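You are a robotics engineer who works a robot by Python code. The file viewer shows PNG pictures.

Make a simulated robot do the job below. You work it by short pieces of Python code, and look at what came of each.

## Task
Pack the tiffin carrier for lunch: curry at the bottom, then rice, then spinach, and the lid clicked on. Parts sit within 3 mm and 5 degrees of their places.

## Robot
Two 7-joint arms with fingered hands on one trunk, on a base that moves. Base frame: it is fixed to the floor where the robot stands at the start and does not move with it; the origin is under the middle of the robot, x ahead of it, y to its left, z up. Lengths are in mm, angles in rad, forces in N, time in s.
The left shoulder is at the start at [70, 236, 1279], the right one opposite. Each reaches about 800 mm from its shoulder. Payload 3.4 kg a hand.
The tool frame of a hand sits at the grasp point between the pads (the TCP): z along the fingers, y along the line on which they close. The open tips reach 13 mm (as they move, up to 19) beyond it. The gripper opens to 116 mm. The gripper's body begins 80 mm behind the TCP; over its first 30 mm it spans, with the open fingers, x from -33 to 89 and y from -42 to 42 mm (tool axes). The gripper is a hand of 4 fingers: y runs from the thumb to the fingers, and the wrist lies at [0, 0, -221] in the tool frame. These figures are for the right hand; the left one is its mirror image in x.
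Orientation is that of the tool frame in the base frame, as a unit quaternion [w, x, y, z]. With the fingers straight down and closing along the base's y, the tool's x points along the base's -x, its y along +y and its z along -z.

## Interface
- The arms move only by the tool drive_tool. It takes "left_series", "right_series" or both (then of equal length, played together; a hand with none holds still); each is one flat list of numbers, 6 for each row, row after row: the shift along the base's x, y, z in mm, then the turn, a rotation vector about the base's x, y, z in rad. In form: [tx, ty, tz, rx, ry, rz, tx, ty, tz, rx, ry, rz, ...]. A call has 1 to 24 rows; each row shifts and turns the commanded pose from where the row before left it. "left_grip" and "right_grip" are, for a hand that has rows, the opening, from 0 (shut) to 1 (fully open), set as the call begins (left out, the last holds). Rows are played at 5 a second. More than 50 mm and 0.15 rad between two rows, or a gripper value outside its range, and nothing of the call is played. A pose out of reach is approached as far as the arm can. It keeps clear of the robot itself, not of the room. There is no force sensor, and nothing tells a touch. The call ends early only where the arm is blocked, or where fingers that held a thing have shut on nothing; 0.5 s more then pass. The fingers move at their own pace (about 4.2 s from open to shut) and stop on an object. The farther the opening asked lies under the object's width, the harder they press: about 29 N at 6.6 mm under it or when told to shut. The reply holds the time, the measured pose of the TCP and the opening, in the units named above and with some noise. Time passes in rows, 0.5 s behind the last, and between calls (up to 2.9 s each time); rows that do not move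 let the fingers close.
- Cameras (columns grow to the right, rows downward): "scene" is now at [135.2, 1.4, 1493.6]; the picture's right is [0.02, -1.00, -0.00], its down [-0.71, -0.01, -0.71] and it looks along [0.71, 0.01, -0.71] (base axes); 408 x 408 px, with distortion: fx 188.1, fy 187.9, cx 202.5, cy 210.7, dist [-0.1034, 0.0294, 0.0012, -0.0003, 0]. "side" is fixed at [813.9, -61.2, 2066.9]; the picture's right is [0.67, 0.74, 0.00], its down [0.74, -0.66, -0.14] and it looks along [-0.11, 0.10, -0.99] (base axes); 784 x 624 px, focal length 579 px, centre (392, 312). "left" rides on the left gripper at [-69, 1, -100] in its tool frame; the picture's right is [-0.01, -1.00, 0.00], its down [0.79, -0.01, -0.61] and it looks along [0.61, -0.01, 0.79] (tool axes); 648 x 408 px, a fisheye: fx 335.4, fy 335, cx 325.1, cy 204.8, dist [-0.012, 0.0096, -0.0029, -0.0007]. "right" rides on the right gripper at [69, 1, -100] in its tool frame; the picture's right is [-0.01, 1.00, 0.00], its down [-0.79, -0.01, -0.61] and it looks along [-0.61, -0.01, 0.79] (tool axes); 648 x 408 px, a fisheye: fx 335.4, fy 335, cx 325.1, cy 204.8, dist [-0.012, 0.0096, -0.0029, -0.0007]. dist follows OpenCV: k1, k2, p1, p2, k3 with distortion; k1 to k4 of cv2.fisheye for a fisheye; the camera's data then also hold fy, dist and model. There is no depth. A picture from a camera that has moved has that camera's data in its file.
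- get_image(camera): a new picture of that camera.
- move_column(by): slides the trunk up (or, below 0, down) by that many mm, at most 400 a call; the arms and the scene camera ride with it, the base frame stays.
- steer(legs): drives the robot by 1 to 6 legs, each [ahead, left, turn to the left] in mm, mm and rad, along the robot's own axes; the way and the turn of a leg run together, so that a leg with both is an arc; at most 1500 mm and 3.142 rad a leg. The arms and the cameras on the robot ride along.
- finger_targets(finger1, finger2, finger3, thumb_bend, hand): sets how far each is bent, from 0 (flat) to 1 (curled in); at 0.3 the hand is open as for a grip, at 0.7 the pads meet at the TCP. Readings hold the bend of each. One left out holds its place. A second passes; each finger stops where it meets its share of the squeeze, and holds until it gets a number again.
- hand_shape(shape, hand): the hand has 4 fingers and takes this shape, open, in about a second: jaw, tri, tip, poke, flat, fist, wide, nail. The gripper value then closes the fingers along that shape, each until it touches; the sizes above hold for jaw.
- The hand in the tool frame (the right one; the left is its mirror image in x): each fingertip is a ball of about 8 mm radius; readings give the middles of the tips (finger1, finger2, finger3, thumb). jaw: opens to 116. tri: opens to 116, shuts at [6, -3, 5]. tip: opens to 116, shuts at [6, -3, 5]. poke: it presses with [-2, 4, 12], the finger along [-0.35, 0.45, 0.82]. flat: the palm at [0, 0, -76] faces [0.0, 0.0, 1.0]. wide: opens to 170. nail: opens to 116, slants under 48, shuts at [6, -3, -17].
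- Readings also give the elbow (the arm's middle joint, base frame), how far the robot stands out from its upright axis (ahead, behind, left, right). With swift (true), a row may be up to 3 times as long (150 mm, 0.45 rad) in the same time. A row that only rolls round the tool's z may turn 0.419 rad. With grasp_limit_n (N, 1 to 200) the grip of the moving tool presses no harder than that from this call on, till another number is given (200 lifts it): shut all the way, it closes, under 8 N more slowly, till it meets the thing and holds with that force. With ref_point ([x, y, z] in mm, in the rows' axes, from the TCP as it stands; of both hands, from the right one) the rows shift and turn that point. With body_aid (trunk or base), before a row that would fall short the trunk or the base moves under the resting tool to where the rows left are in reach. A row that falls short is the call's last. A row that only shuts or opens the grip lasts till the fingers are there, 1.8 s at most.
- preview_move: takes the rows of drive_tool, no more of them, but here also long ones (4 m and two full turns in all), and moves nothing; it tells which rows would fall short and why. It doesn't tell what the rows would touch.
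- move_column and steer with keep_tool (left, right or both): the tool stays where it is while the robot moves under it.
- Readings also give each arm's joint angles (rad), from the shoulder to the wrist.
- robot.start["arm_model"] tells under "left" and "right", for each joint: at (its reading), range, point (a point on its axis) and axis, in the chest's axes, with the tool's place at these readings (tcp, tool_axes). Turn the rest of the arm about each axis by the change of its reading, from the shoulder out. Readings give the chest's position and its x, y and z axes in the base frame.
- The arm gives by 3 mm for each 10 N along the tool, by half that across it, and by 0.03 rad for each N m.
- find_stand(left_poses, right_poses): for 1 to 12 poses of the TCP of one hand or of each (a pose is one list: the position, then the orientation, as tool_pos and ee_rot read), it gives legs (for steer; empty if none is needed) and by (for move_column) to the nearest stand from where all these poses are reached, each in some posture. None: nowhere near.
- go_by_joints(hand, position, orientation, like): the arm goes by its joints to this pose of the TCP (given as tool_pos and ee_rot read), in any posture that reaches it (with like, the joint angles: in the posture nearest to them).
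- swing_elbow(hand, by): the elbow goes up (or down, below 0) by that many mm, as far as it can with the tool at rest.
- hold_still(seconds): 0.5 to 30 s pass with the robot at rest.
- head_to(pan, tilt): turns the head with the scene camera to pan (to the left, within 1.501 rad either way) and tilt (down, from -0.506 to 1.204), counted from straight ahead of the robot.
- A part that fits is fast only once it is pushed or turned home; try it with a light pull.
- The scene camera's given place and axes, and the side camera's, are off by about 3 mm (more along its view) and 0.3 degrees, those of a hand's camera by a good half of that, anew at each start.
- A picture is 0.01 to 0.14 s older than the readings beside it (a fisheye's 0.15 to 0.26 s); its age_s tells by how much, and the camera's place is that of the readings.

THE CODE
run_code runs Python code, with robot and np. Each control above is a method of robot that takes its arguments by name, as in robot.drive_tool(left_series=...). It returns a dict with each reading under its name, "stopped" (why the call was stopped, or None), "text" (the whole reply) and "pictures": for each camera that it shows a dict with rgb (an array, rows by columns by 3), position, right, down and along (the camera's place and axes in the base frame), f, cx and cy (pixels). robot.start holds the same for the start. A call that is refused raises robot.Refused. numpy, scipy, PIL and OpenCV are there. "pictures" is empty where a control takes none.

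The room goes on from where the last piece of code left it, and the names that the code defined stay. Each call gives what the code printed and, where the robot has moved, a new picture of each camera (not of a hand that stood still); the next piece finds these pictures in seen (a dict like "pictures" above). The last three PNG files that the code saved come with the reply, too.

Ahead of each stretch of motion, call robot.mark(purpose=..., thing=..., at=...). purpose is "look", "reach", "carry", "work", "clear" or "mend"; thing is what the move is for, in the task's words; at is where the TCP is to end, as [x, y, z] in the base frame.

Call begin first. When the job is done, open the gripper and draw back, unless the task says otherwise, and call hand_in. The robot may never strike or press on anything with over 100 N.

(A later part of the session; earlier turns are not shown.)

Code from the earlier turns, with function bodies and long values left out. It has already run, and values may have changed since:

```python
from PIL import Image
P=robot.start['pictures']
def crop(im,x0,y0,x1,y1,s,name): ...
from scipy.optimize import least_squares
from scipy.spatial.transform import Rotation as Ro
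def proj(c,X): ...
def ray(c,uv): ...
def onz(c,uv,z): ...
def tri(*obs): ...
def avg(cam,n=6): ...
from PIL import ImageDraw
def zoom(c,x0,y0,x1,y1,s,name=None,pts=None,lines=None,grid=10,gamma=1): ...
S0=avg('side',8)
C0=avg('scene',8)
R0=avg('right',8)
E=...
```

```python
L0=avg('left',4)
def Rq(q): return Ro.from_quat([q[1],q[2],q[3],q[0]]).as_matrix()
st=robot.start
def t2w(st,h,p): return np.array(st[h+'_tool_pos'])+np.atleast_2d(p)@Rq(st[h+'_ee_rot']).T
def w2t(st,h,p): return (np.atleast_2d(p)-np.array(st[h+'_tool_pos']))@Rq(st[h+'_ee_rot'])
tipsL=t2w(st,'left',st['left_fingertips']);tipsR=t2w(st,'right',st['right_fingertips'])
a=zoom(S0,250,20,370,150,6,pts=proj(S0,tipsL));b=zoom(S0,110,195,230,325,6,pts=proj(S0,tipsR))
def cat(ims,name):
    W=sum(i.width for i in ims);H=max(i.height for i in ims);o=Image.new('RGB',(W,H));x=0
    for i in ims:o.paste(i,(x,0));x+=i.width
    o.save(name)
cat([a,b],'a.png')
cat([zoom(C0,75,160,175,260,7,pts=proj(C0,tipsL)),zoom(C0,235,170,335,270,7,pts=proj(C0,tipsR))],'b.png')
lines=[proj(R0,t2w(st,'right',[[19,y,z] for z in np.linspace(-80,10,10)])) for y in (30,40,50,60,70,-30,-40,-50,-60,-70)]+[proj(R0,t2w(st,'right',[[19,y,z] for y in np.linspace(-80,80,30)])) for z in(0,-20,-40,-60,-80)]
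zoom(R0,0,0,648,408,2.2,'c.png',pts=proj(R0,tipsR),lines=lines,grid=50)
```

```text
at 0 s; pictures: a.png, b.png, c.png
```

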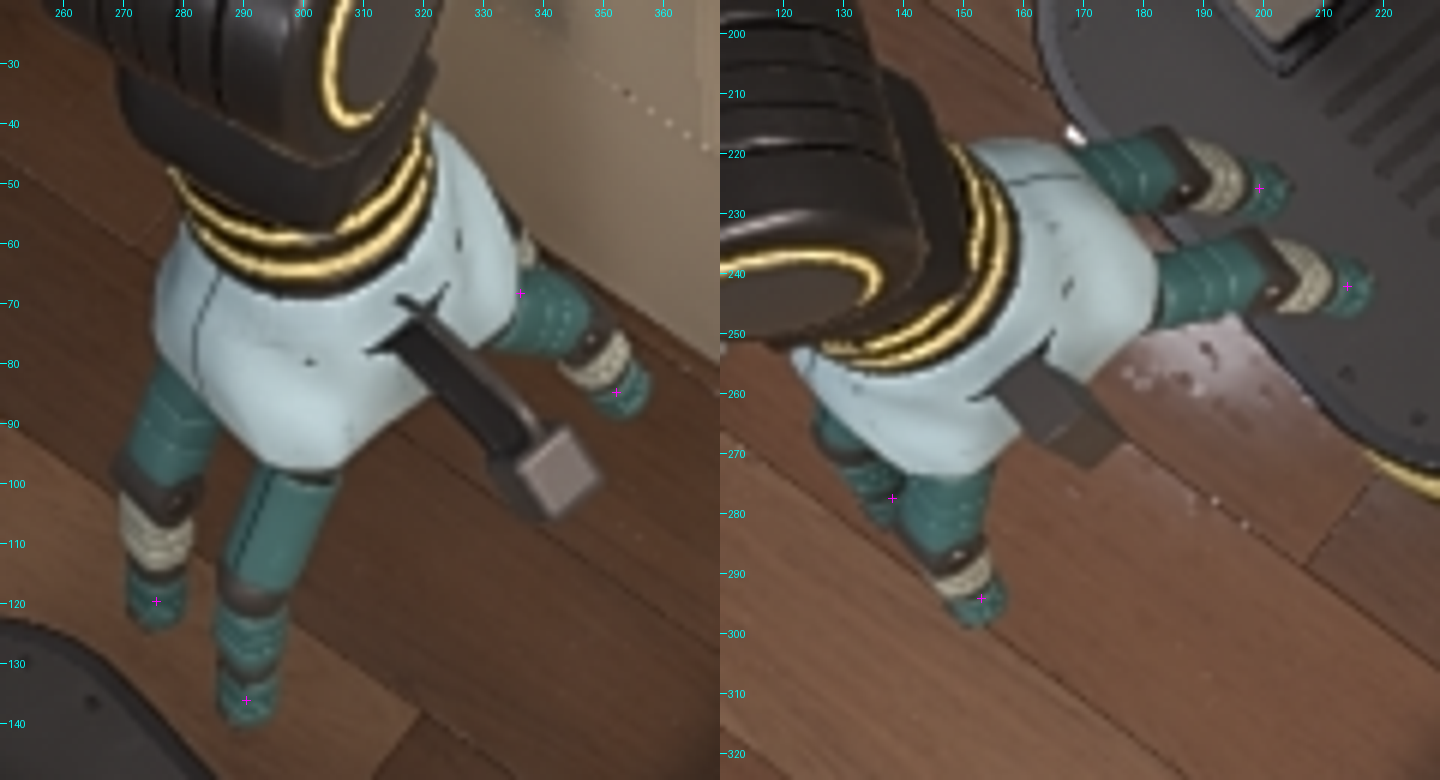

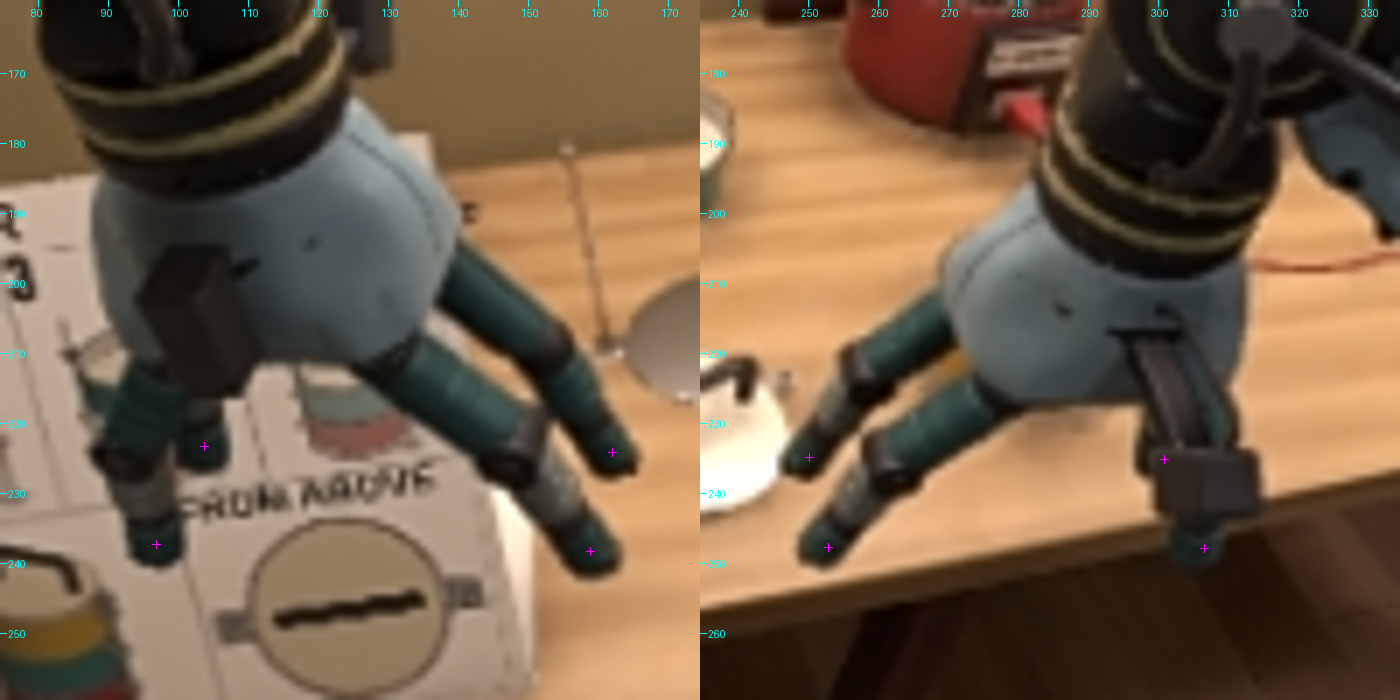

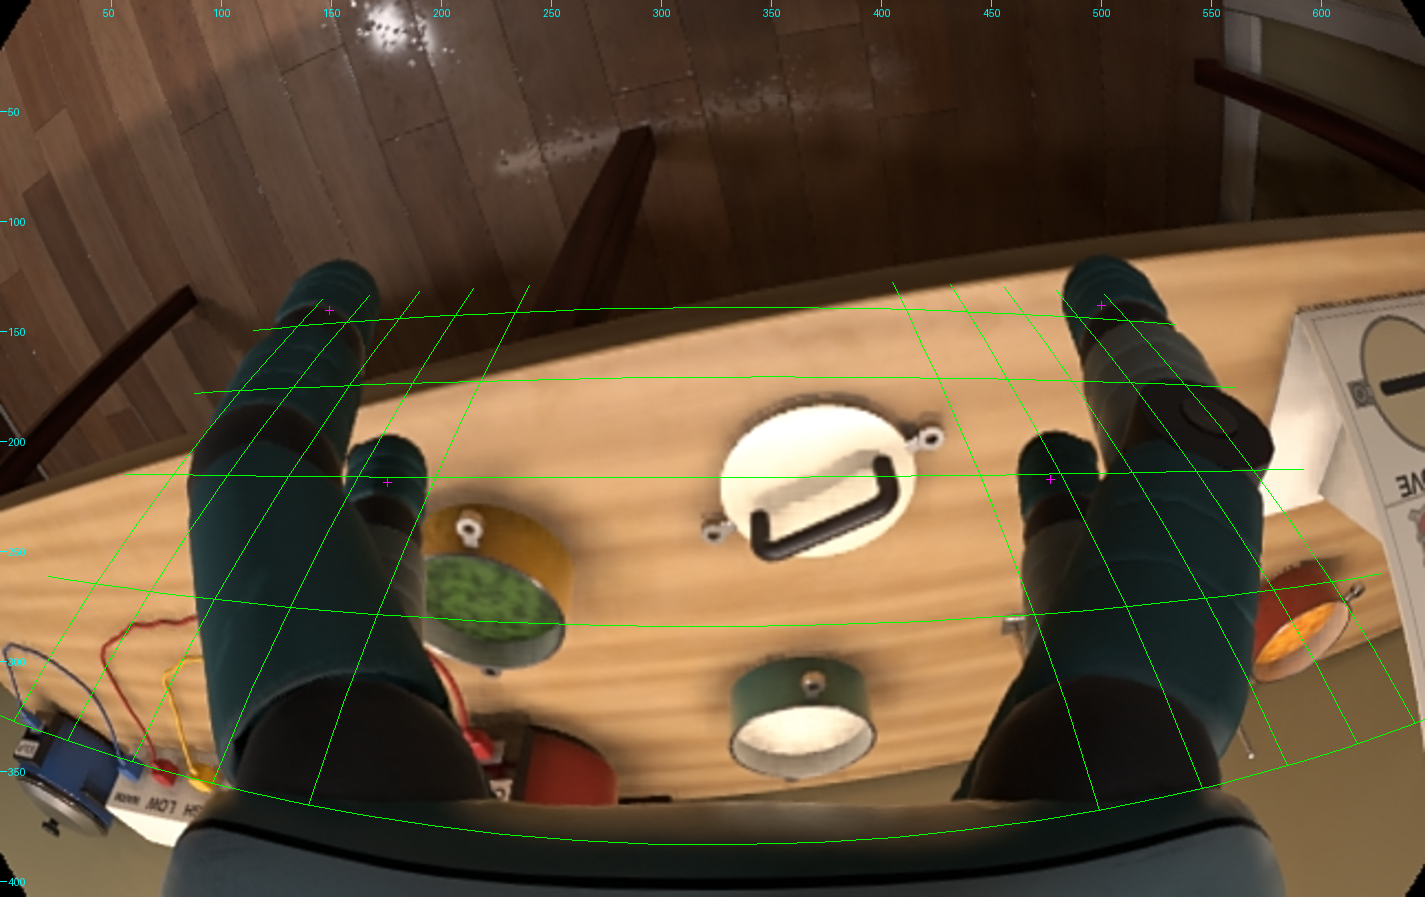

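```python
def Rcam(hand,hd):
    # hand straight down, camera side toward heading hd (deg)
    a=np.radians(hd if hand=='right' else hd+180)
    x=np.array([np.cos(a),np.sin(a),0]);z=np.array([0,0,-1.]);return np.c_[x,np.cross(z,x),z]
def quat(R):
    q=Ro.from_matrix(R).as_quat();return [float(q[3]),float(q[0]),float(q[1]),float(q[2])]
def pose(h,p,hd): return [float(v) for v in p]+quat(Rcam(h,hd))
LP=[([803,368,908],99),([803,368,1110],99),([771,131,1110],61),([771,131,908],61)]
RP=[([871,-114,908],216),([771,131,1110],317),([771,131,955],317),([707,-343,908],210),([628,-120,912],300),([771,131,1070],279),([771,131,955],421),([871,-114,908],320)]
print(robot.find_stand(left_poses=[pose('left',*a) for a in LP],right_poses=[pose('right',*a) for a in RP]))
AM=robot.start['arm_model']
def fk(h,q):
    m=AM[h];T=np.eye(4);pts=[]
    for i in range(7):
        p=np.array(m['point'][i]);a=np.array(m['axis'][i]);a/=np.linalg.norm(a)
        pts.append(T[:3,:3]@p+T[:3,3])
        R=Ro.from_rotvec(a*(q[i]-m['at'][i])).as_matrix();M=np.eye(4);M[:3,:3]=R;M[:3,3]=p-R@p;T=T@M
    return T[:3,:3]@np.array(m['tcp'])+T[:3,3],T[:3,:3]@np.array(m['tool_axes']).T,np.array(pts)
def ik(h,p,R,ch,Rc,q0):
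    lo,hi=np.array(AM[h]['range']).T
    def f(q):
        P_,R_,_=fk(h,q);return np.r_[Rc@P_+ch-p,300*Ro.from_matrix(Rc@R_@R.T).as_rotvec(),(q-q0)*np.array([1,1,1,1,1,1,.01])]
    r=least_squares(f,np.clip(q0,lo+1e-3,hi-1e-3),bounds=(lo,hi));return r.x,np.linalg.norm(r.fun[:6]),fk(h,r.x)[2]@Rc.T+ch
cardA=np.array([642,233,1131.]);cardB=np.array([555,643,1132.])
def dcard(pts):
    S=np.r_[np.linspace(pts[1],pts[3],20),np.linspace(pts[3],pts[5],20)];Cc=np.linspace(cardA,cardB,40)
    return np.min(np.linalg.norm(S[:,None]-Cc[None],axis=2))
for (bx,by,hd,up) in[(350,30,.06,110),(380,30,.05,120),(380,30,.05,60)]:
    ch=np.array([bx+5,by,1278.5+up]);Rc=Ro.from_rotvec([0,0,hd]).as_matrix();print(bx,by,hd,up)
    for h,LL in(('left',LP),('right',RP)):
        for p,a in LL:
            q0=np.array(AM[h]['at']);q0[6]+=np.radians(a)*1 if h=='left' else -np.radians(a-180)
            q,e,pts=ik(h,np.array(p),Rcam(h,a),ch,Rc,q0);print(' ',h,p,a,q.round(2),round(e,1),'elb',pts[3].round(0),'card',dcard(pts).round(0))
print('column',tri((S0,(205,202)),(L0,(397,141))),tri((S0,(252,163)),(L0,(339,139))))
```

```text
{'stopped': None, 'text': 'legs: [[375.0, 150.0, 0.0]]\nby: 0.0', 'legs': [[375.0, 150.0, 0.0]], 'by': 0.0, 'pictures': {}}
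350 30 0.06 110
  left [803, 368, 908] 99 [ 1.11  0.87 -1.74  1.37 -1.79  1.01  0.68] 0.0 elb [ 570.  471. 1297.] card 115.0
  left [803, 368, 1110] 99 [ 1.46  1.12 -1.61  1.76 -1.64  1.44  0.75] 0.0 elb [ 537.  512. 1372.] card 229.0
  left [771, 131, 1110] 61 [ 1.47  0.57 -1.64  1.85 -1.69  1.48  0.73] 0.0 elb [ 644.  407. 1362.] card 227.0
  left [771, 131, 908] 61 [ 1.12  0.4  -1.82  1.47 -1.97  1.13  0.64] 0.0 elb [ 636.  366. 1269.] card 92.0
  right [871, -114, 908] 216 [ 0.85  0.46 -1.24  1.16 -2.15  1.3   1.67] 0.0 elb [ 640. -288. 1226.] card 416.0
  right [771, 131, 1110] 317 [ 1.18  0.   -1.32  1.42 -2.    1.74  0.56] 0.0 elb [ 689. -160. 1291.] card 259.0
  right [771, 131, 955] 317 [ 0.94 -0.05 -1.45  1.13 -2.2   1.44  0.43] 0.0 elb [ 655. -145. 1232.] card 171.0
  right [707, -343, 908] 210 [ 0.55  1.36 -1.31  1.82 -2.    0.92  1.68] 0.0 elb [ 502. -460. 1322.] card 546.0
  right [628, -120, 912] 300 [ 0.56  0.93 -1.47  2.13 -2.47  1.31  0.83] 0.0 elb [ 549. -397. 1232.] card 353.0
  right [771, 131, 1070] 279 [ 1.11  0.   -1.36  1.38 -2.06  1.67  1.2 ] 0.0 elb [ 682. -160. 1274.] card 230.0
  right [771, 131, 955] 421 [ 0.94 -0.05 -1.45  1.13 -2.2   1.44 -1.39] 0.0 elb [ 655. -145. 1232.] card 171.0
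  right [871, -114, 908] 320 [ 0.85  0.46 -1.24  1.16 -2.15  1.3  -0.14] 0.0 elb [ 640. -288. 1226.] card 416.0
380 30 0.05 120
  left [803, 368, 908] 99 [ 1.08  0.96 -1.77  1.49 -1.85  0.96  0.76] 0.0 elb [ 586.  484. 1309.] card 127.0
  left [803, 368, 1110] 99 [ 1.44  1.23 -1.64  1.9  -1.67  1.41  0.79] 0.0 elb [ 545.  523. 1382.] card 237.0
  left [771, 131, 1110] 61 [ 1.45  0.62 -1.66  1.98 -1.73  1.47  0.82] 0.0 elb [ 670.  416. 1367.] card 232.0
  left [771, 131, 908] 61 [ 1.09  0.45 -1.85  1.57 -2.05  1.12  0.73] 0.0 elb [ 660.  376. 1274.] card 101.0
  right [871, -114, 908] 216 [ 0.79  0.52 -1.26  1.29 -2.18  1.29  1.74] 0.0 elb [ 655. -304. 1229.] card 416.0
  right [771, 131, 1110] 317 [ 1.14  0.01 -1.35  1.52 -2.02  1.74  0.65] 0.0 elb [ 714. -166. 1291.] card 259.0
  right [771, 131, 955] 317 [ 0.9  -0.04 -1.49  1.23 -2.24  1.44  0.51] 0.0 elb [ 677. -153. 1232.] card 171.0
  right [707, -343, 908] 210 [ 0.53  1.4  -1.37  1.87 -2.06  0.86  1.74] 0.0 elb [ 520. -464. 1337.] card 542.0
  right [628, -120, 912] 300 [ 0.52  0.93 -1.53  2.16 -2.56  1.3   0.89] 0.0 elb [ 568. -400. 1238.] card 353.0
  right [771, 131, 1070] 279 [ 1.08  0.01 -1.39  1.47 -2.08  1.68  1.28] 0.0 elb [ 706. -166. 1274.] card 230.0
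  right [771, 131, 955] 421 [ 0.9  -0.04 -1.49  1.23 -2.24  1.44 -1.31] 0.0 elb [ 677. -153. 1232.] card 171.0
  right [871, -114, 908] 320 [ 0.79  0.52 -1.26  1.29 -2.18  1.29 -0.07] 0.0 elb [ 655. -304. 1229.] card 416.0
380 30 0.05 60
  left [803, 368, 908] 99 [ 1.19  1.07 -1.75  1.67 -1.82  1.09  0.79] 0.0 elb [ 572.  502. 1277.] card 109.0
  left [803, 368, 1110] 99 [ 1.54  1.25 -1.57  1.93 -1.58  1.56  0.79] 0.0 elb [ 542.  525. 1336.] card 204.0
  left [771, 131, 1110] 61 [ 1.55  0.63 -1.57  2.01 -1.59  1.56  0.82] 0.0 elb [ 670.  419. 1334.] card 204.0
  left [771, 131, 908] 61 [ 1.2   0.53 -1.81  1.75 -1.98  1.23  0.77] 0.0 elb [ 665.  394. 1242.] card 96.0
  right [871, -114, 908] 216 [ 0.85  0.6  -1.22  1.47 -2.14  1.43  1.8 ] 0.0 elb [ 658. -324. 1188.] card 416.0
  right [771, 131, 1110] 317 [ 1.24 -0.   -1.28  1.54 -1.91  1.84  0.68] 0.0 elb [ 724. -161. 1260.] card 259.0
  right [771, 131, 955] 317 [ 0.99  0.   -1.44  1.38 -2.16  1.57  0.57] 0.0 elb [ 693. -163. 1192.] card 171.0
  right [707, -343, 908] 210 [ 0.67  1.55 -1.4   2.04 -1.97  0.95  1.72] 0.0 elb [ 503. -474. 1314.] card 514.0
  right [628, -120, 912] 300 [ 0.59  1.   -1.48  2.35 -2.46  1.43  0.92] 0.0 elb [ 572. -412. 1199.] card 353.0
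  right [771, 131, 1070] 279 [ 1.17  0.01 -1.33  1.53 -1.98  1.78  1.32] 0.0 elb [ 717. -165. 1240.] card 230.0
  right [771, 131, 955] 421 [ 0.99  0.   -1.44  1.38 -2.16  1.57 -1.25] 0.0 elb [ 693. -163. 1192.] card 171.0
  right [871, -114, 908] 320 [ 0.85  0.6  -1.22  1.47 -2.14  1.43 -0.01] 0.0 elb [ 658. -324. 1188.] card 416.0
column (array([-68.1, -97.4, 235.6]), [3.2, 3.2]) (array([-84.8, 107.3, 199.1]), [2.7, 2.7])
at 0 s; pictures: scene, side
```

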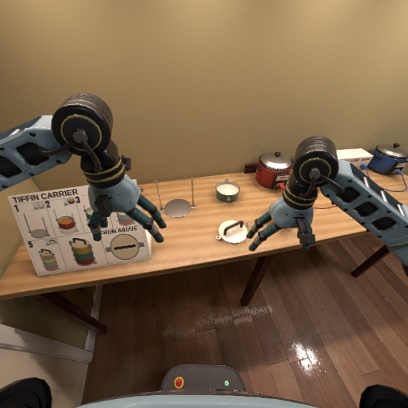

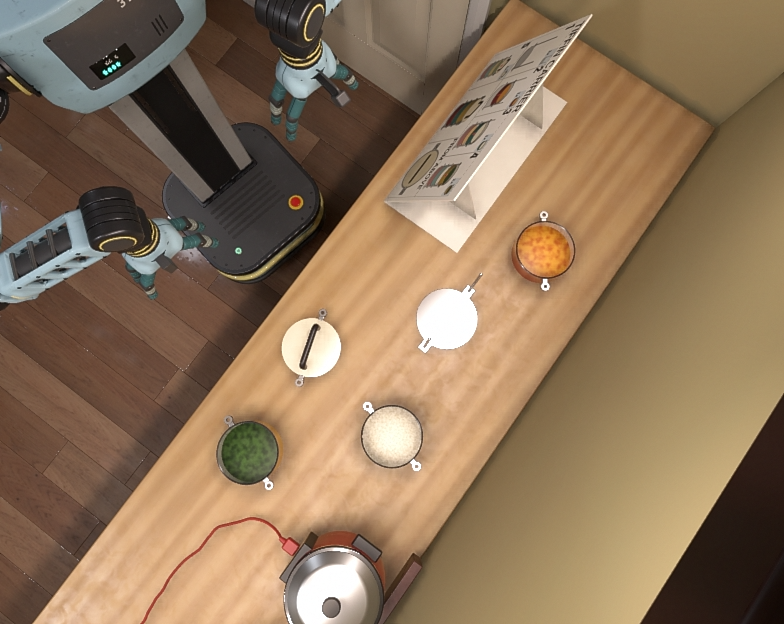

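```python
robot.mark(purpose='reach',thing='curry tin',at=[769,199,1321])
r=robot.move_column(by=130); print(r['stopped'])
st=robot.steer(legs=[[390,40,0]]); print(st['text'])
```

```text
None
clock: 5.5
left_tool_pos: [766.8, 202.5, 1322.7]
left_ee_rot: [-0.001, -0.003, 1.0, 0.0]
left_width: 115.8
left_shape: jaw
left_bend: [0.3, 0.3, 0.3, 0.3]
left_fingertips: [[-19.3, 66.1, 5.3], [19.7, 65.7, 5.1], [18.5, -65.7, 5.2], [-19.2, -66.0, 5.1]]
left_joint angles: [1.794, 0.878, -1.358, 2.08, -1.251, 1.829, -0.309]
left_elbow: [652.5, 472.3, 1458.4]
right_tool_pos: [795.7, -137.1, 1254.4]
right_ee_rot: [0.0, -0.003, 1.0, 0.001]
right_width: 115.9
right_shape: jaw
right_bend: [0.3, 0.3, 0.3, 0.3]
right_fingertips: [[19.4, 66.5, 4.5], [-19.2, 66.8, 4.8], [-19.6, -65.2, 5.3], [19.0, -66.0, 5.0]]
right_joint angles: [1.185, 0.824, -0.918, 2.08, -1.632, 2.009, 2.726]
right_elbow: [657.6, -379.2, 1349.8]
trunk travel left (down, up): [-916.0, 24.0]
robot x, y, heading: [391.1, 39.8, 0.004]
stands out: [472.0, 263.0, 494.0, 495.0]
chest position: [392.8, 41.2, 1408.4]
chest axes: [[1.0, 0.005, -0.0008], [-0.005, 1.0, 0.0003], [0.0008, -0.0003, 1.0]]
head pan, tilt: [0.017, 0.785]
at 6 s; pictures: scene, right, left, side
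```

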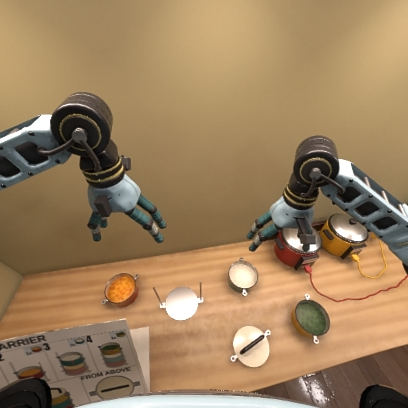

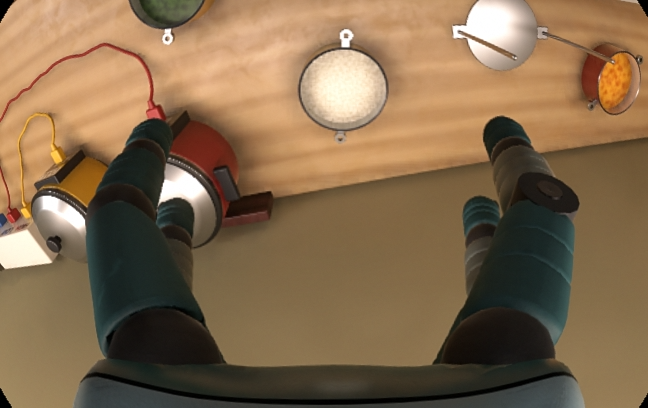

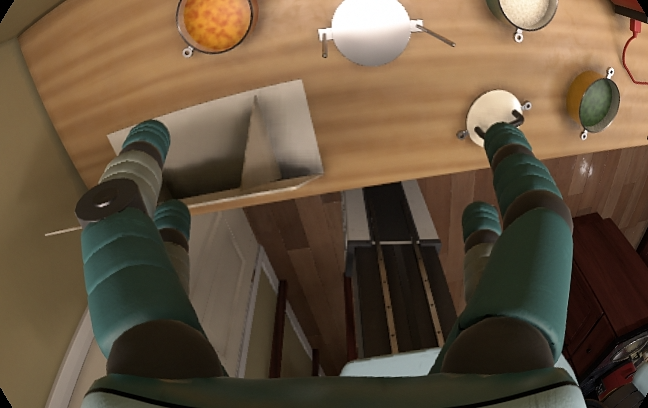

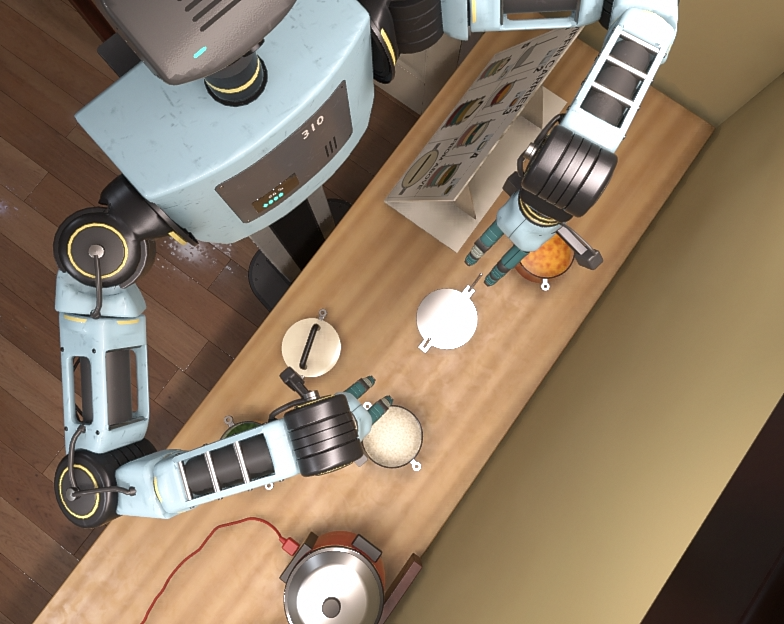

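```python
S1=avg('side',4);C1=avg('scene',6);R1=avg('right',6);L1=avg('left',6);st1=st
for h,c,s in(('left',L0,robot.start),('left',L1,st1),('left',st1['pictures']['left'],st1),('right',R0,robot.start),('right',R1,st1),('right',st1['pictures']['right'],st1)):
    R=Rq(s[h+'_ee_rot']);print(h,c['position'],w2t(s,h,c['position']).round(1),(c['right']@R).round(4),(c['down']@R).round(4),(c['along']@R).round(4))
zoom(L1,305,0,470,80,9,'a.png')
zoom(R1,440,0,648,125,7,'b.png')
zoom(C1,95,250,340,375,6,'c.png')
```

```text
Traceback (most recent call last):
  File "code8", line 3, in <module>
    for h,c,s in(('left',L0,robot.start),('left',L1,st1),('left',st1['pictures']['left'],st1),('right',R0,robot.start),('right',R1,st1),('right',st1['pictures']['right'],st1)):
                                                                 ~~~~~~~~~~~~~~~^^^^^^^^
KeyError: 'left'
at 6 s; pictures: none, as the robot has not moved
```

```python
for h,c,s in(('left',L0,robot.start),('left',L1,st1),('right',R0,robot.start),('right',R1,st1)):
    R=Rq(s[h+'_ee_rot']);print(h,c['position'],c['sd'],w2t(s,h,c['position']).round(1),(c['right']@R).round(4),(c['down']@R).round(4),(c['along']@R).round(4))
zoom(L1,305,0,470,80,9,'a.png')
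zoom(R1,440,0,648,125,7,'b.png')
zoom(C1,95,250,340,375,6,'c.png')
```

```text
left [ 448.4  161.6 1293.1] [0. 0. 0.] [[ -69.2    2.2 -101.7]] [-0.0084 -0.9999  0.0016] [ 0.7943 -0.0076 -0.6075] [ 0.6074 -0.0039  0.7944]
left [ 835.7  204.8 1424.9] [1.13686838e-13 2.84217094e-14 2.27373675e-13] [[ -68.7    1.9 -102.3]] [-8.3e-03 -1.0e+00 -5.0e-04] [ 0.7959 -0.0062 -0.6054] [ 0.6054 -0.0055  0.7959]
right [ 337.1 -178.6 1224. ] [5.68434189e-14 2.84217094e-14 0.00000000e+00] [[ 68.2   1.8 -99.8]] [-0.0088  1.      0.004 ] [-0.7938 -0.0047 -0.6083] [-0.6082 -0.0085  0.7938]
right [ 726.4 -136.6 1356.4] [0.00000000e+00 0.00000000e+00 2.27373675e-13] [[  69.3    1.1 -102. ]] [-1.07e-02  1.00e+00  6.00e-04] [-0.7945 -0.0082 -0.6072] [-0.6072 -0.0069  0.7945]
at 6 s; pictures: a.png, b.png, c.png
```

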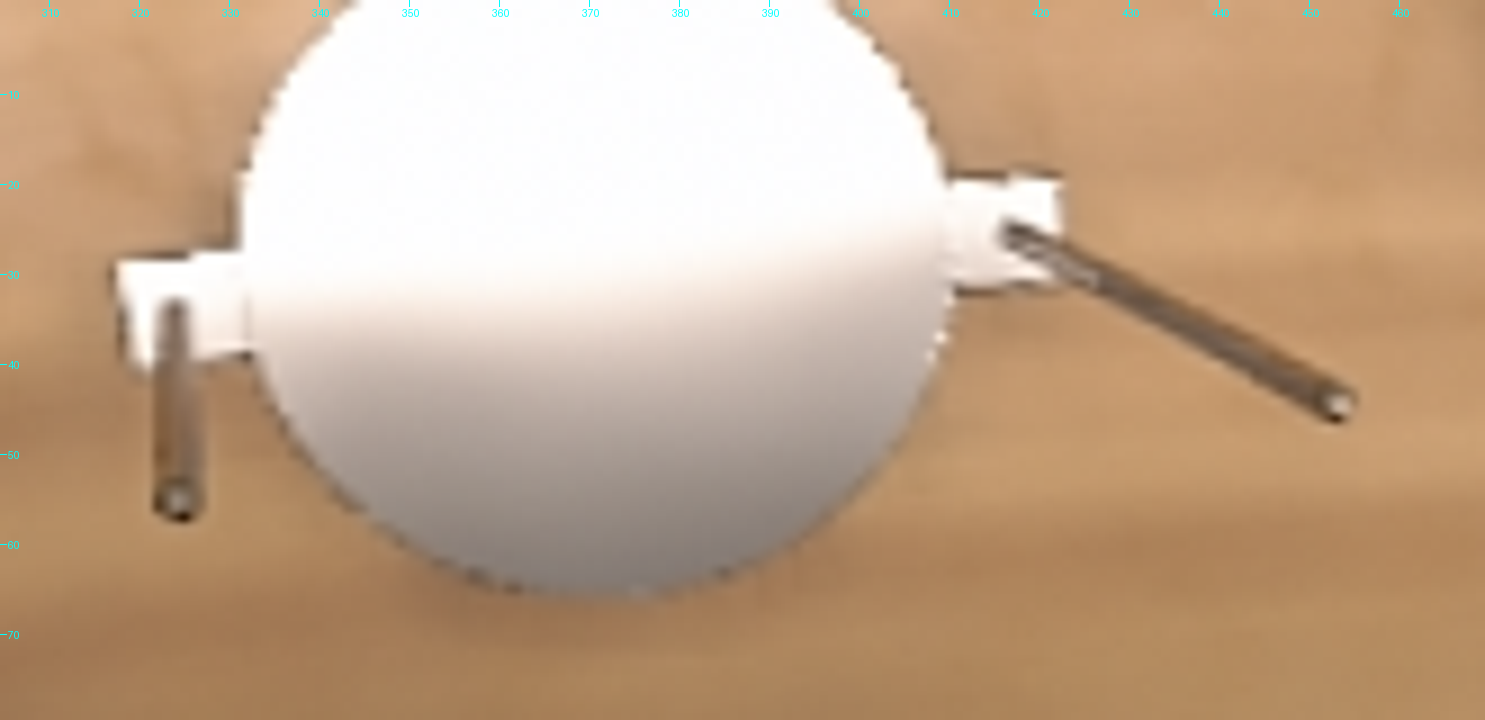

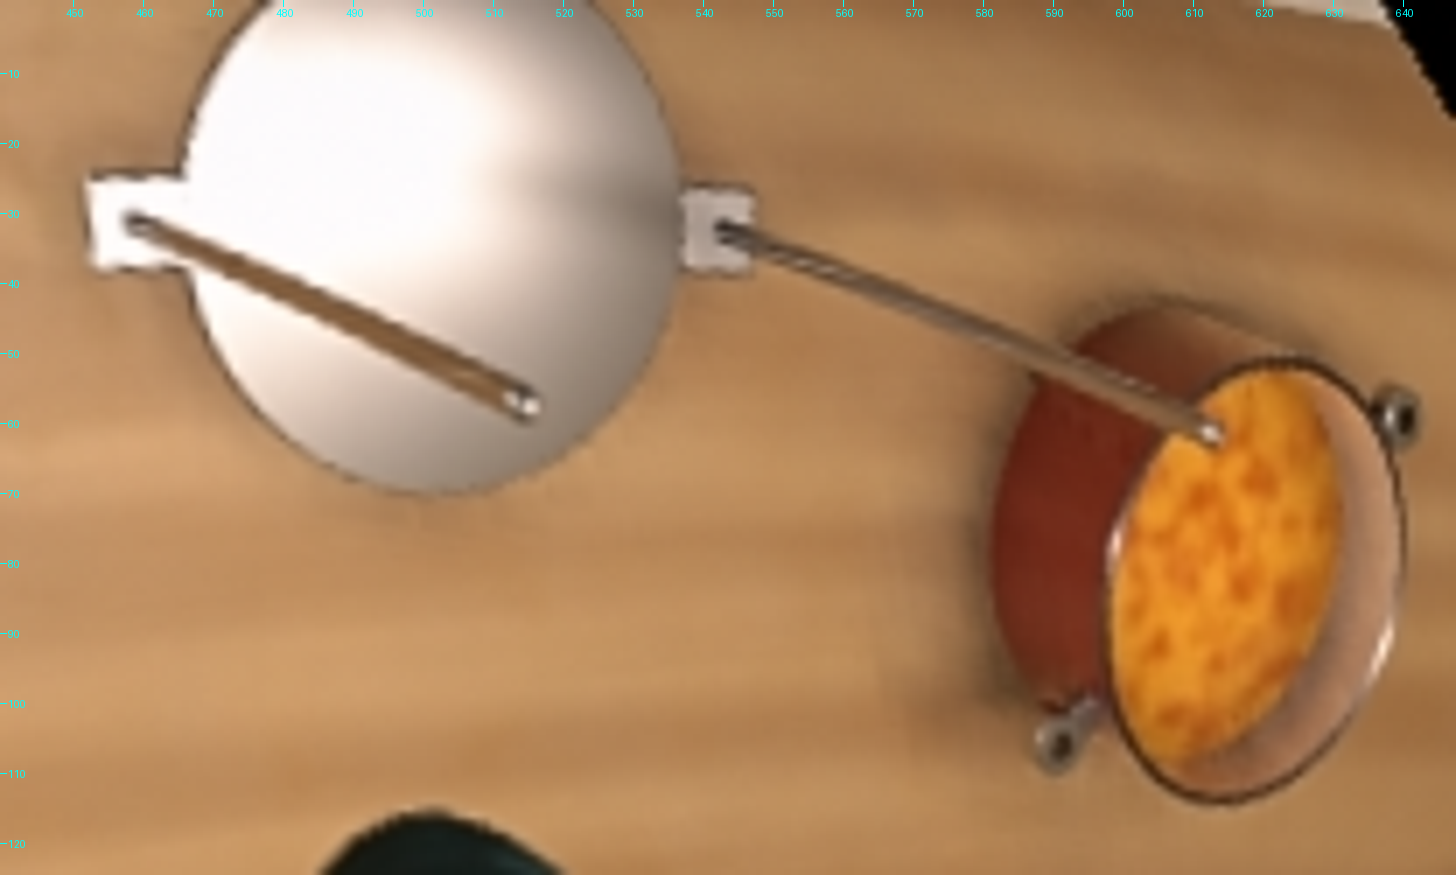

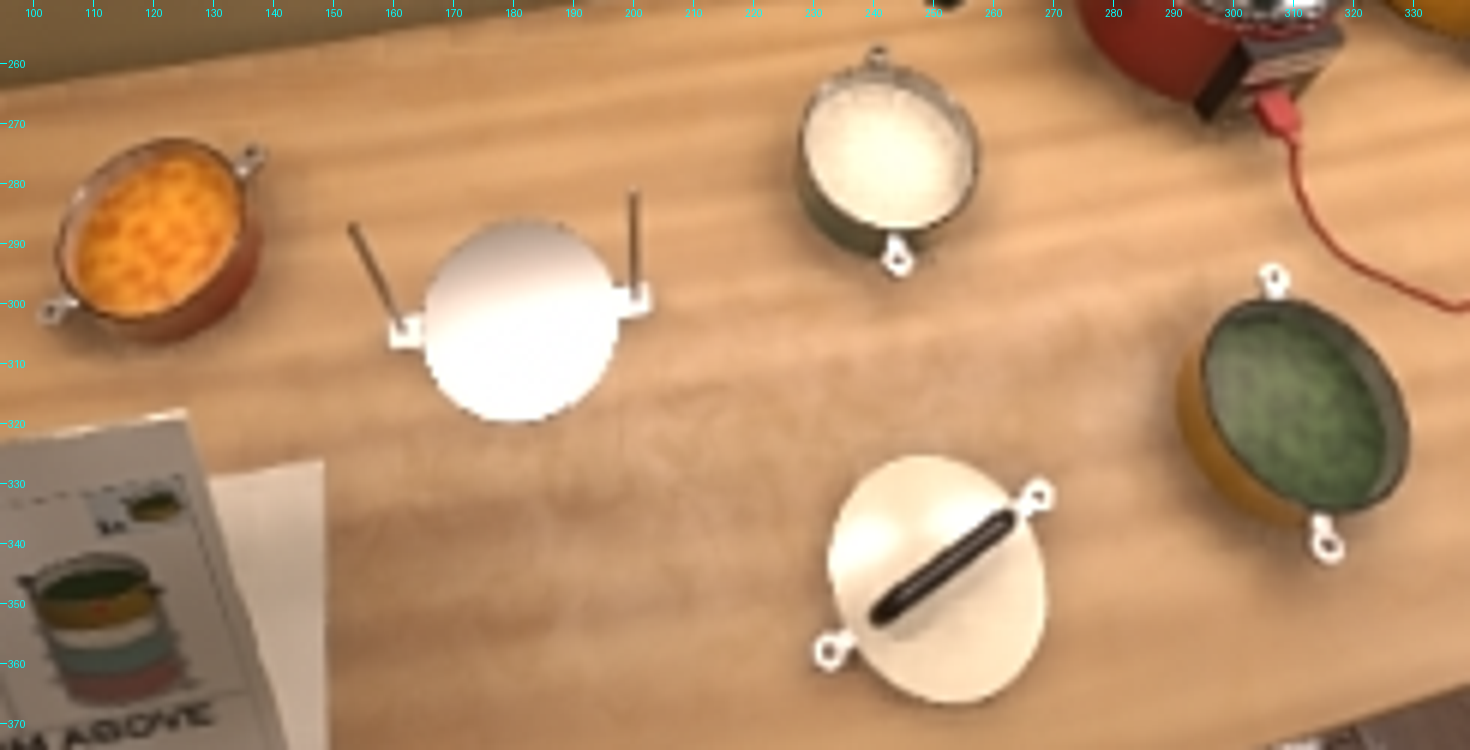

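```python
def patch(c,uv,r=12,s=14,**k):
    u,v=int(round(uv[0])),int(round(uv[1]));H,W=c['rgb'].shape[:2]
    x0=min(max(u-r,0),W-2*r);y0=min(max(v-r,0),H-2*r)
    return zoom(c,x0,y0,x0+2*r,y0+2*r,s,grid=5 if r<25 else 10,**k)
def sheet(ims,name,n=4):
    w=max(i.width for i in ims);h=max(i.height for i in ims);o=Image.new('RGB',(w*min(n,len(ims)),h*((len(ims)+n-1)//n)))
    for k,i in enumerate(ims):o.paste(i,(k%n*w,k//n*h))
    o.save(name)
sheet([patch(L1,(187,52)),patch(L1,(519,37)),patch(L1,(461,134)),patch(L1,(528,104)),patch(L1,(610,71)),patch(L1,(584,135)),patch(R1,(346,35)),patch(R1,(340,136)),patch(R1,(167,38)),patch(R0,(617,268)),patch(R0,(568,342)),patch(R0,(461,283))],'a.png')
zoom(R1,285,20,400,150,8,'b.png')
zoom(L1,165,0,270,65,12,'c.png')
```

```text
at 6 s; pictures: a.png, b.png, c.png
```

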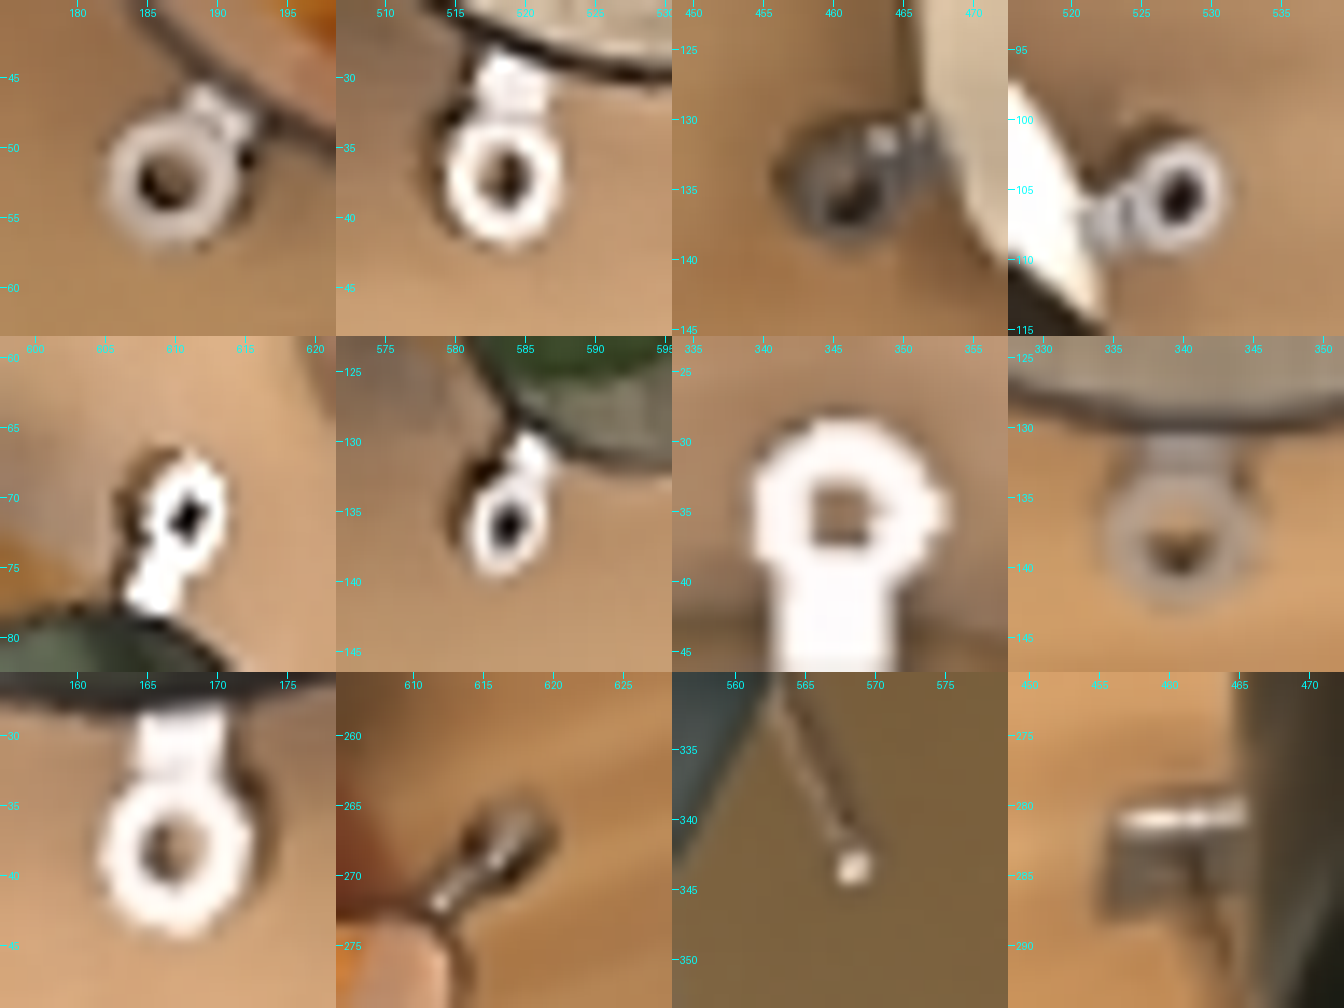

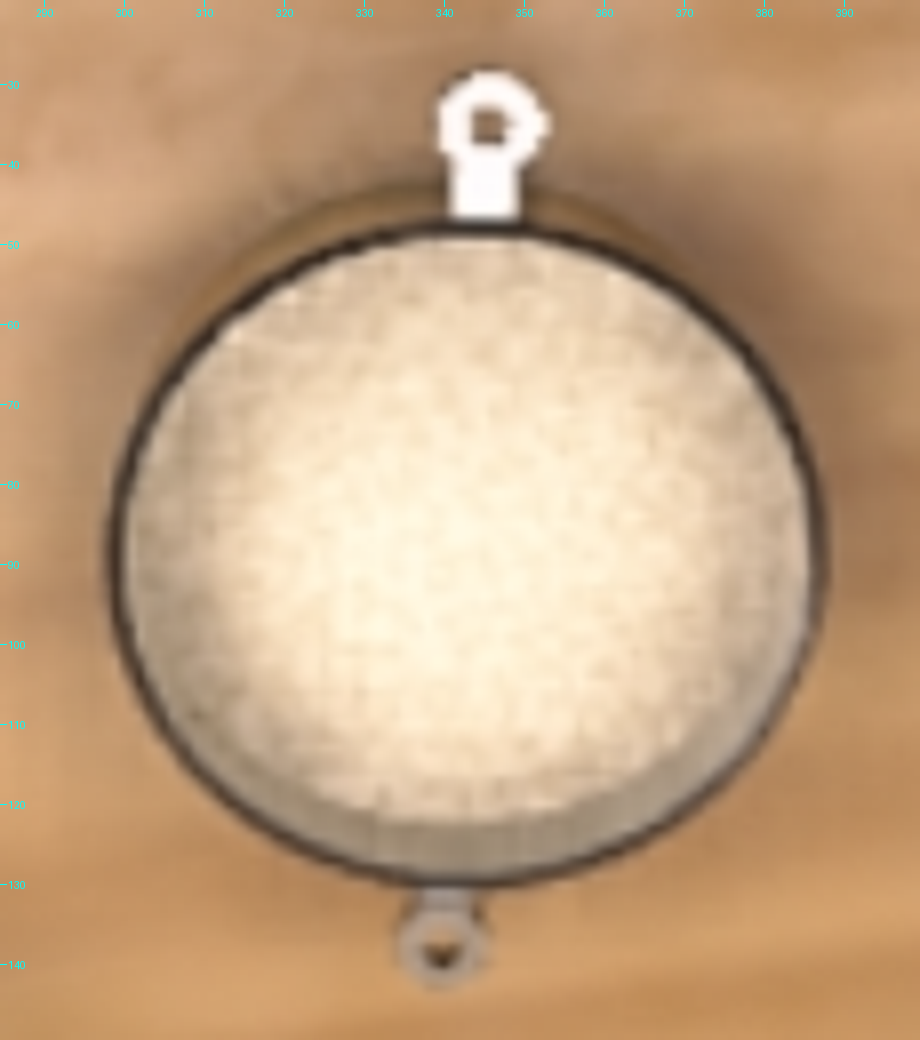

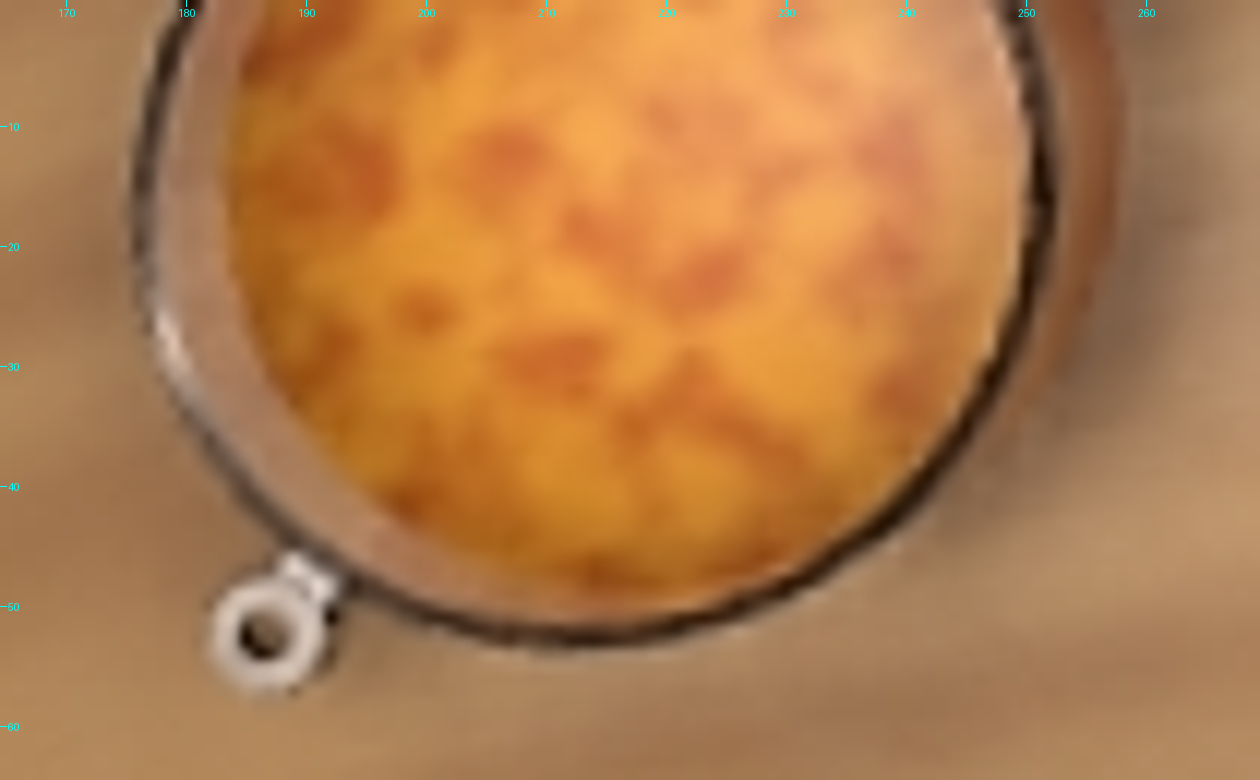

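```python
from scipy.ndimage import map_coordinates,gaussian_filter,gaussian_filter1d
for c,n in((S0,'side'),(S1,'side'),(C0,'scene'),(C1,'scene'),(R0,'right'),(R1,'right'),(L0,'left'),(L1,'left')): c['name']=n
G=dict(side=np.zeros(6),scene=np.zeros(6),left=np.zeros(6),right=np.zeros(6),frame=np.array([771,131,99.3]),curry=np.array([802.6,367.7,137.]),rice=np.array([870.9,-114.4,177.9]),spin=np.array([706.9,-342.7,171.85]),lid=np.array([628.4,-119.6,120.4]),
 hs=np.array([75.]),ze=np.array([912.]),zr=np.array([921.]),rr=np.array([58.5]),zt=np.array([1039.]),zp=np.array([874.]),zl=np.array([881.]))
def cor(c,g=None):
    e=(g or G)[c['name']];A=np.c_[c['right'],c['down'],c['along']];B=A@Ro.from_rotvec(e[3:]/1000).as_matrix()
    d=dict(c);d['position']=c['position']+A@e[:3];d['right'],d['down'],d['along']=B.T;return d
def ear(g,o,s,z):
    x,y,a=g[o];a=np.radians(a);z=g[z][0] if isinstance(z,str) else z
    return np.array([x+s*g['hs'][0]*np.cos(a),y+s*g['hs'][0]*np.sin(a),z])
OB=[(S0,'frame',1,'zt',(480.4,273.6)),(S0,'frame',-1,'zt',(428.8,338.4)),(S0,'frame',1,'zp',(468.6,290.2)),(S0,'frame',-1,'zp',(424,345.8)),
(S0,'curry',1,'ze',(543.4,214.2)),(S0,'curry',-1,'ze',(544.85,285.8)),(S0,'rice',1,'ze',(366.95,405.8)),(S0,'rice',-1,'ze',(416,465.9)),(S0,'spin',1,'ze',(227.6,419.2)),(S0,'spin',-1,'ze',(268.4,484.9)),(S0,'lid',1,'zl',(322.1,312.1)),(S0,'lid',-1,'zl',(298.5,381.9)),
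(C0,'frame',1,'zt',(155.5,180.9)),(C0,'frame',-1,'zt',(191.5,177.3)),(C0,'lid',1,'zl',(217.5,237.2)),(C0,'lid',-1,'zl',(246.6,223.5)),(C0,'rice',1,'ze',(227.9,198.2)),
(C1,'frame',1,'zt',(153.3,287.3)),(C1,'frame',-1,'zt',(200,281.5)),(C1,'curry',1,'ze',(102.8,301.3)),(C1,'curry',-1,'ze',(136.5,275.2)),(C1,'rice',1,'ze',(244.1,292.8)),(C1,'rice',-1,'ze',(240.8,258.5)),(C1,'spin',1,'ze',(315.7,340.1)),(C1,'spin',-1,'ze',(306.8,295.4)),(C1,'lid',1,'zl',(232.7,357.9)),(C1,'lid',-1,'zl',(267.6,331.9)),
(R0,'lid',1,'zl',(423,198.7)),(R0,'lid',-1,'zl',(323.7,242.3)),(R0,'rice',1,'ze',(369.3,311.3)),(R0,'spin',1,'ze',(212.7,240)),(R0,'frame',1,'zt',(568.3,342.9)),
(R1,'frame',1,'zt',(612.3,61.3)),(R1,'frame',-1,'zt',(513.9,57.1)),(R1,'frame',1,'zp',(542.9,32.4)),(R1,'frame',-1,'zp',(458.5,31.1)),(R1,'curry',1,'ze',(639.7,59.1)),(R1,'curry',-1,'ze',(590.6,105.8)),(R1,'rice',1,'ze',(345.8,35)),(R1,'rice',-1,'ze',(339.7,137.7)),(R1,'spin',-1,'ze',(166.9,38.1)),
(L1,'frame',1,'zt',(324.1,54.8)),(L1,'frame',-1,'zt',(452.7,44.1)),(L1,'frame',1,'zp',(323.7,34)),(L1,'frame',-1,'zp',(416.9,25.2)),(L1,'curry',1,'ze',(186.6,52.2)),(L1,'rice',1,'ze',(518.5,37.2)),(L1,'lid',1,'zl',(461.2,135)),(L1,'lid',-1,'zl',(527.7,105.5)),(L1,'spin',-1,'ze',(610.9,71.4)),(L1,'spin',1,'ze',(583.7,136))]
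def circ(cen,r,R=np.eye(3),n=72,a0=0,a1=360):
    t=np.radians(np.linspace(a0,a1,n+1));return np.array(cen)+(np.c_[np.cos(t),np.sin(t),0*t]*r)@R.T
def darkline(c,X,w=3,mind=15):
    g=c['rgb'].astype(float).mean(2);U=proj(c,X);T=np.gradient(U,axis=0);N=np.c_[T[:,1],-T[:,0]];N/=np.linalg.norm(N,axis=1)[:,None];out=[]
    s=np.linspace(-w,w,int(w*20)+1)
    for u,n in zip(U[:-1],N[:-1]):
        if not(w+1<u[0]<g.shape[1]-w-2 and w+1<u[1]<g.shape[0]-w-2):continue
        q=u+s[:,None]*n;p=gaussian_filter1d(map_coordinates(g,[q[:,1],q[:,0]],order=1),4);i=p.argmin()
        if 8<i<len(s)-9 and min(p[:i].max(),p[i:].max())-p[i]>mind: out.append(q[i])
    return np.array(out)
def rays(c,U): return np.array([ray(c,u) for u in U])
def camrays(c,U): return rays(c,U)@np.c_[c['right'],c['down'],c['along']]
RIM=[];EXTRA=[]
def BA(keys=None,show=True):
    keys=keys or list(G);sz=[len(G[k]) for k in keys]
    def un(x):
        g=dict(G);i=0
        for k,n in zip(keys,sz): g[k]=x[i:i+n];i+=n
        return g
    def f(x):
        g=un(x);r=[];cc={}
        def C(c):
            if id(c) not in cc: cc[id(c)]=cor(c,g)
            return cc[id(c)]
        for c,o,s,z,uv in OB: r+=list((proj(C(c),ear(g,o,s,z))[0]-uv)/.25)
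        for c,o,D in RIM:
            k=C(c);d=D@np.c_[k['right'],k['down'],k['along']].T;t=(g['zr'][0]-k['position'][2])/d[:,2];X=k['position']+d*t[:,None]
            r+=list((np.hypot(*(X[:,:2]-g[o][:2]).T)-g['rr'][0])/np.maximum(t/c['f'],.8)/.6)
        for fn in EXTRA: r+=list(fn(g,C))
        for k in('side','scene'): r+=list(g[k]/[3,3,5,5,5,5])
        for k in('left','right'): r+=list(g[k]/[1.5,1.5,2,3,3,3])
        return np.array(r)
    o=least_squares(f,np.concatenate([G[k] for k in keys]),loss='soft_l1');G.update(un(o.x))
    sd=un(np.sqrt(np.diag(np.linalg.pinv(o.jac.T@o.jac))))
    if show:
        for k in keys: print(k,G[k].round(2),sd[k].round(2))
        e=o.fun[:2*len(OB)].reshape(-1,2)*.25;print('rms px',np.sqrt((e**2).mean()).round(3))
        for ob,ee in zip(OB,e):
            if np.abs(ee).max()>.45: print(ob[0]['name'],ob[1:],ee.round(2))
BA(show=False)
for c,os_ in((S0,['curry','rice','spin']),(R1,['curry','rice','spin']),(L1,['curry','rice']),(R0,['rice'])):
    for o in os_:
        U=darkline(cor(c),circ([*G[o][:2],G['zr'][0]],G['rr'][0]));RIM.append((c,o,camrays(c,U)));print(c['name'],o,len(U))
BA()
def tinlines(c,o,zb=870): return [proj(cor(c),circ([*G[o][:2],z],r)) for z,r in((G['zr'][0],G['rr'][0]),(zb,60))]
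zoom(R0,320,285,410,365,12,'a.png',lines=tinlines(R0,'rice'))
zoom(R1,570,35,648,120,12,'b.png',lines=tinlines(R1,'curry'))
```

```text
code11:52: RuntimeWarning: invalid value encountered in sqrt
  sd=un(np.sqrt(np.diag(np.linalg.pinv(o.jac.T@o.jac))))
side curry 1
Traceback (most recent call last):
  File "code11", line 61, in <module>
    U=darkline(cor(c),circ([*G[o][:2],G['zr'][0]],G['rr'][0]));RIM.append((c,o,camrays(c,U)));print(c['name'],o,len(U))
                                                                               ~~~~~~~^^^^^
  File "code11", line 30, in camrays
    def camrays(c,U): return rays(c,U)@np.c_[c['right'],c['down'],c['along']]
                             ~~~~~~~~~^~~~~~~~~~~~~~~~~~~~~~~~~~~~~~~~~~~~~~~
ValueError: matmul: Input operand 1 has a mismatch in its core dimension 0, with gufunc signature (n?,k),(k,m?)->(n?,m?) (size 3 is different from 0)
at 6 s; pictures: none, as the robot has not moved
```

```python
G['zr']=np.array([921.]);G['rr']=np.array([58.5]);RIM=[]
BA(keys=[k for k in G if k not in('zr','rr')],show=False)
for c,os_ in((S0,['curry','rice','spin']),(R1,['curry','rice','spin']),(L1,['curry','rice']),(R0,['rice'])):
    for o in os_:
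        U=darkline(cor(c),circ([*G[o][:2],G['zr'][0]],G['rr'][0]));RIM.append((c,o,camrays(c,U)));print(c['name'],o,len(U))
BA()
def tinlines(c,o,zb=870): return [proj(cor(c),circ([*G[o][:2],z],r)) for z,r in((G['zr'][0],G['rr'][0]),(zb,60))]
zoom(R0,320,285,410,365,12,'a.png',lines=tinlines(R0,'rice'))
zoom(R1,570,35,648,120,12,'b.png',lines=tinlines(R1,'curry'))
```

```text
side curry 61
side rice 72
side spin 39
right curry 26
right rice 51
right spin 13
left curry 34
left rice 29
right rice 23
side [-0.38 -1.74 -0.13  0.82 -0.6  -1.27] [1.91 2.37 1.53 2.05 1.63 0.84]
scene [-0.49  1.   -9.77  2.79  3.9   2.08] [1.82 1.92 1.73 2.38 2.18 1.25]
left [ 0.23 -1.17  0.54 -4.48  2.07  2.07] [1.08 1.5  1.33 1.96 1.24 0.98]
right [-0.09  0.59 -0.65 -7.79  0.79 -0.92] [1.07 1.28 1.5  1.6  1.12 0.59]
frame [768.33 129.48  99.2 ] [1.39 1.09 0.12]
curry [799.99 366.37 137.19] [1.44 1.3  0.22]
rice [ 868.2  -112.55  178.04] [1.42 1.14 0.17]
spin [ 705.35 -339.8   171.86] [1.46 1.22 0.18]
lid [ 627.28 -118.5   120.33] [1.48 1.14 0.16]
hs [74.84] [0.1]
ze [919.39] [1.5]
zr [925.91] [1.51]
rr [58.79] [0.09]
zt [1044.78] [1.45]
zp [881.14] [1.62]
zl [887.72] [1.47]
rms px 0.183
right ('frame', 1, 'zt', (568.3, 342.9)) [ 0.49 -0.02]
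right ('frame', 1, 'zt', (612.3, 61.3)) [-0.18  0.6 ]
right ('frame', -1, 'zt', (513.9, 57.1)) [-0.1   0.59]
at 6 s; pictures: a.png, b.png
```

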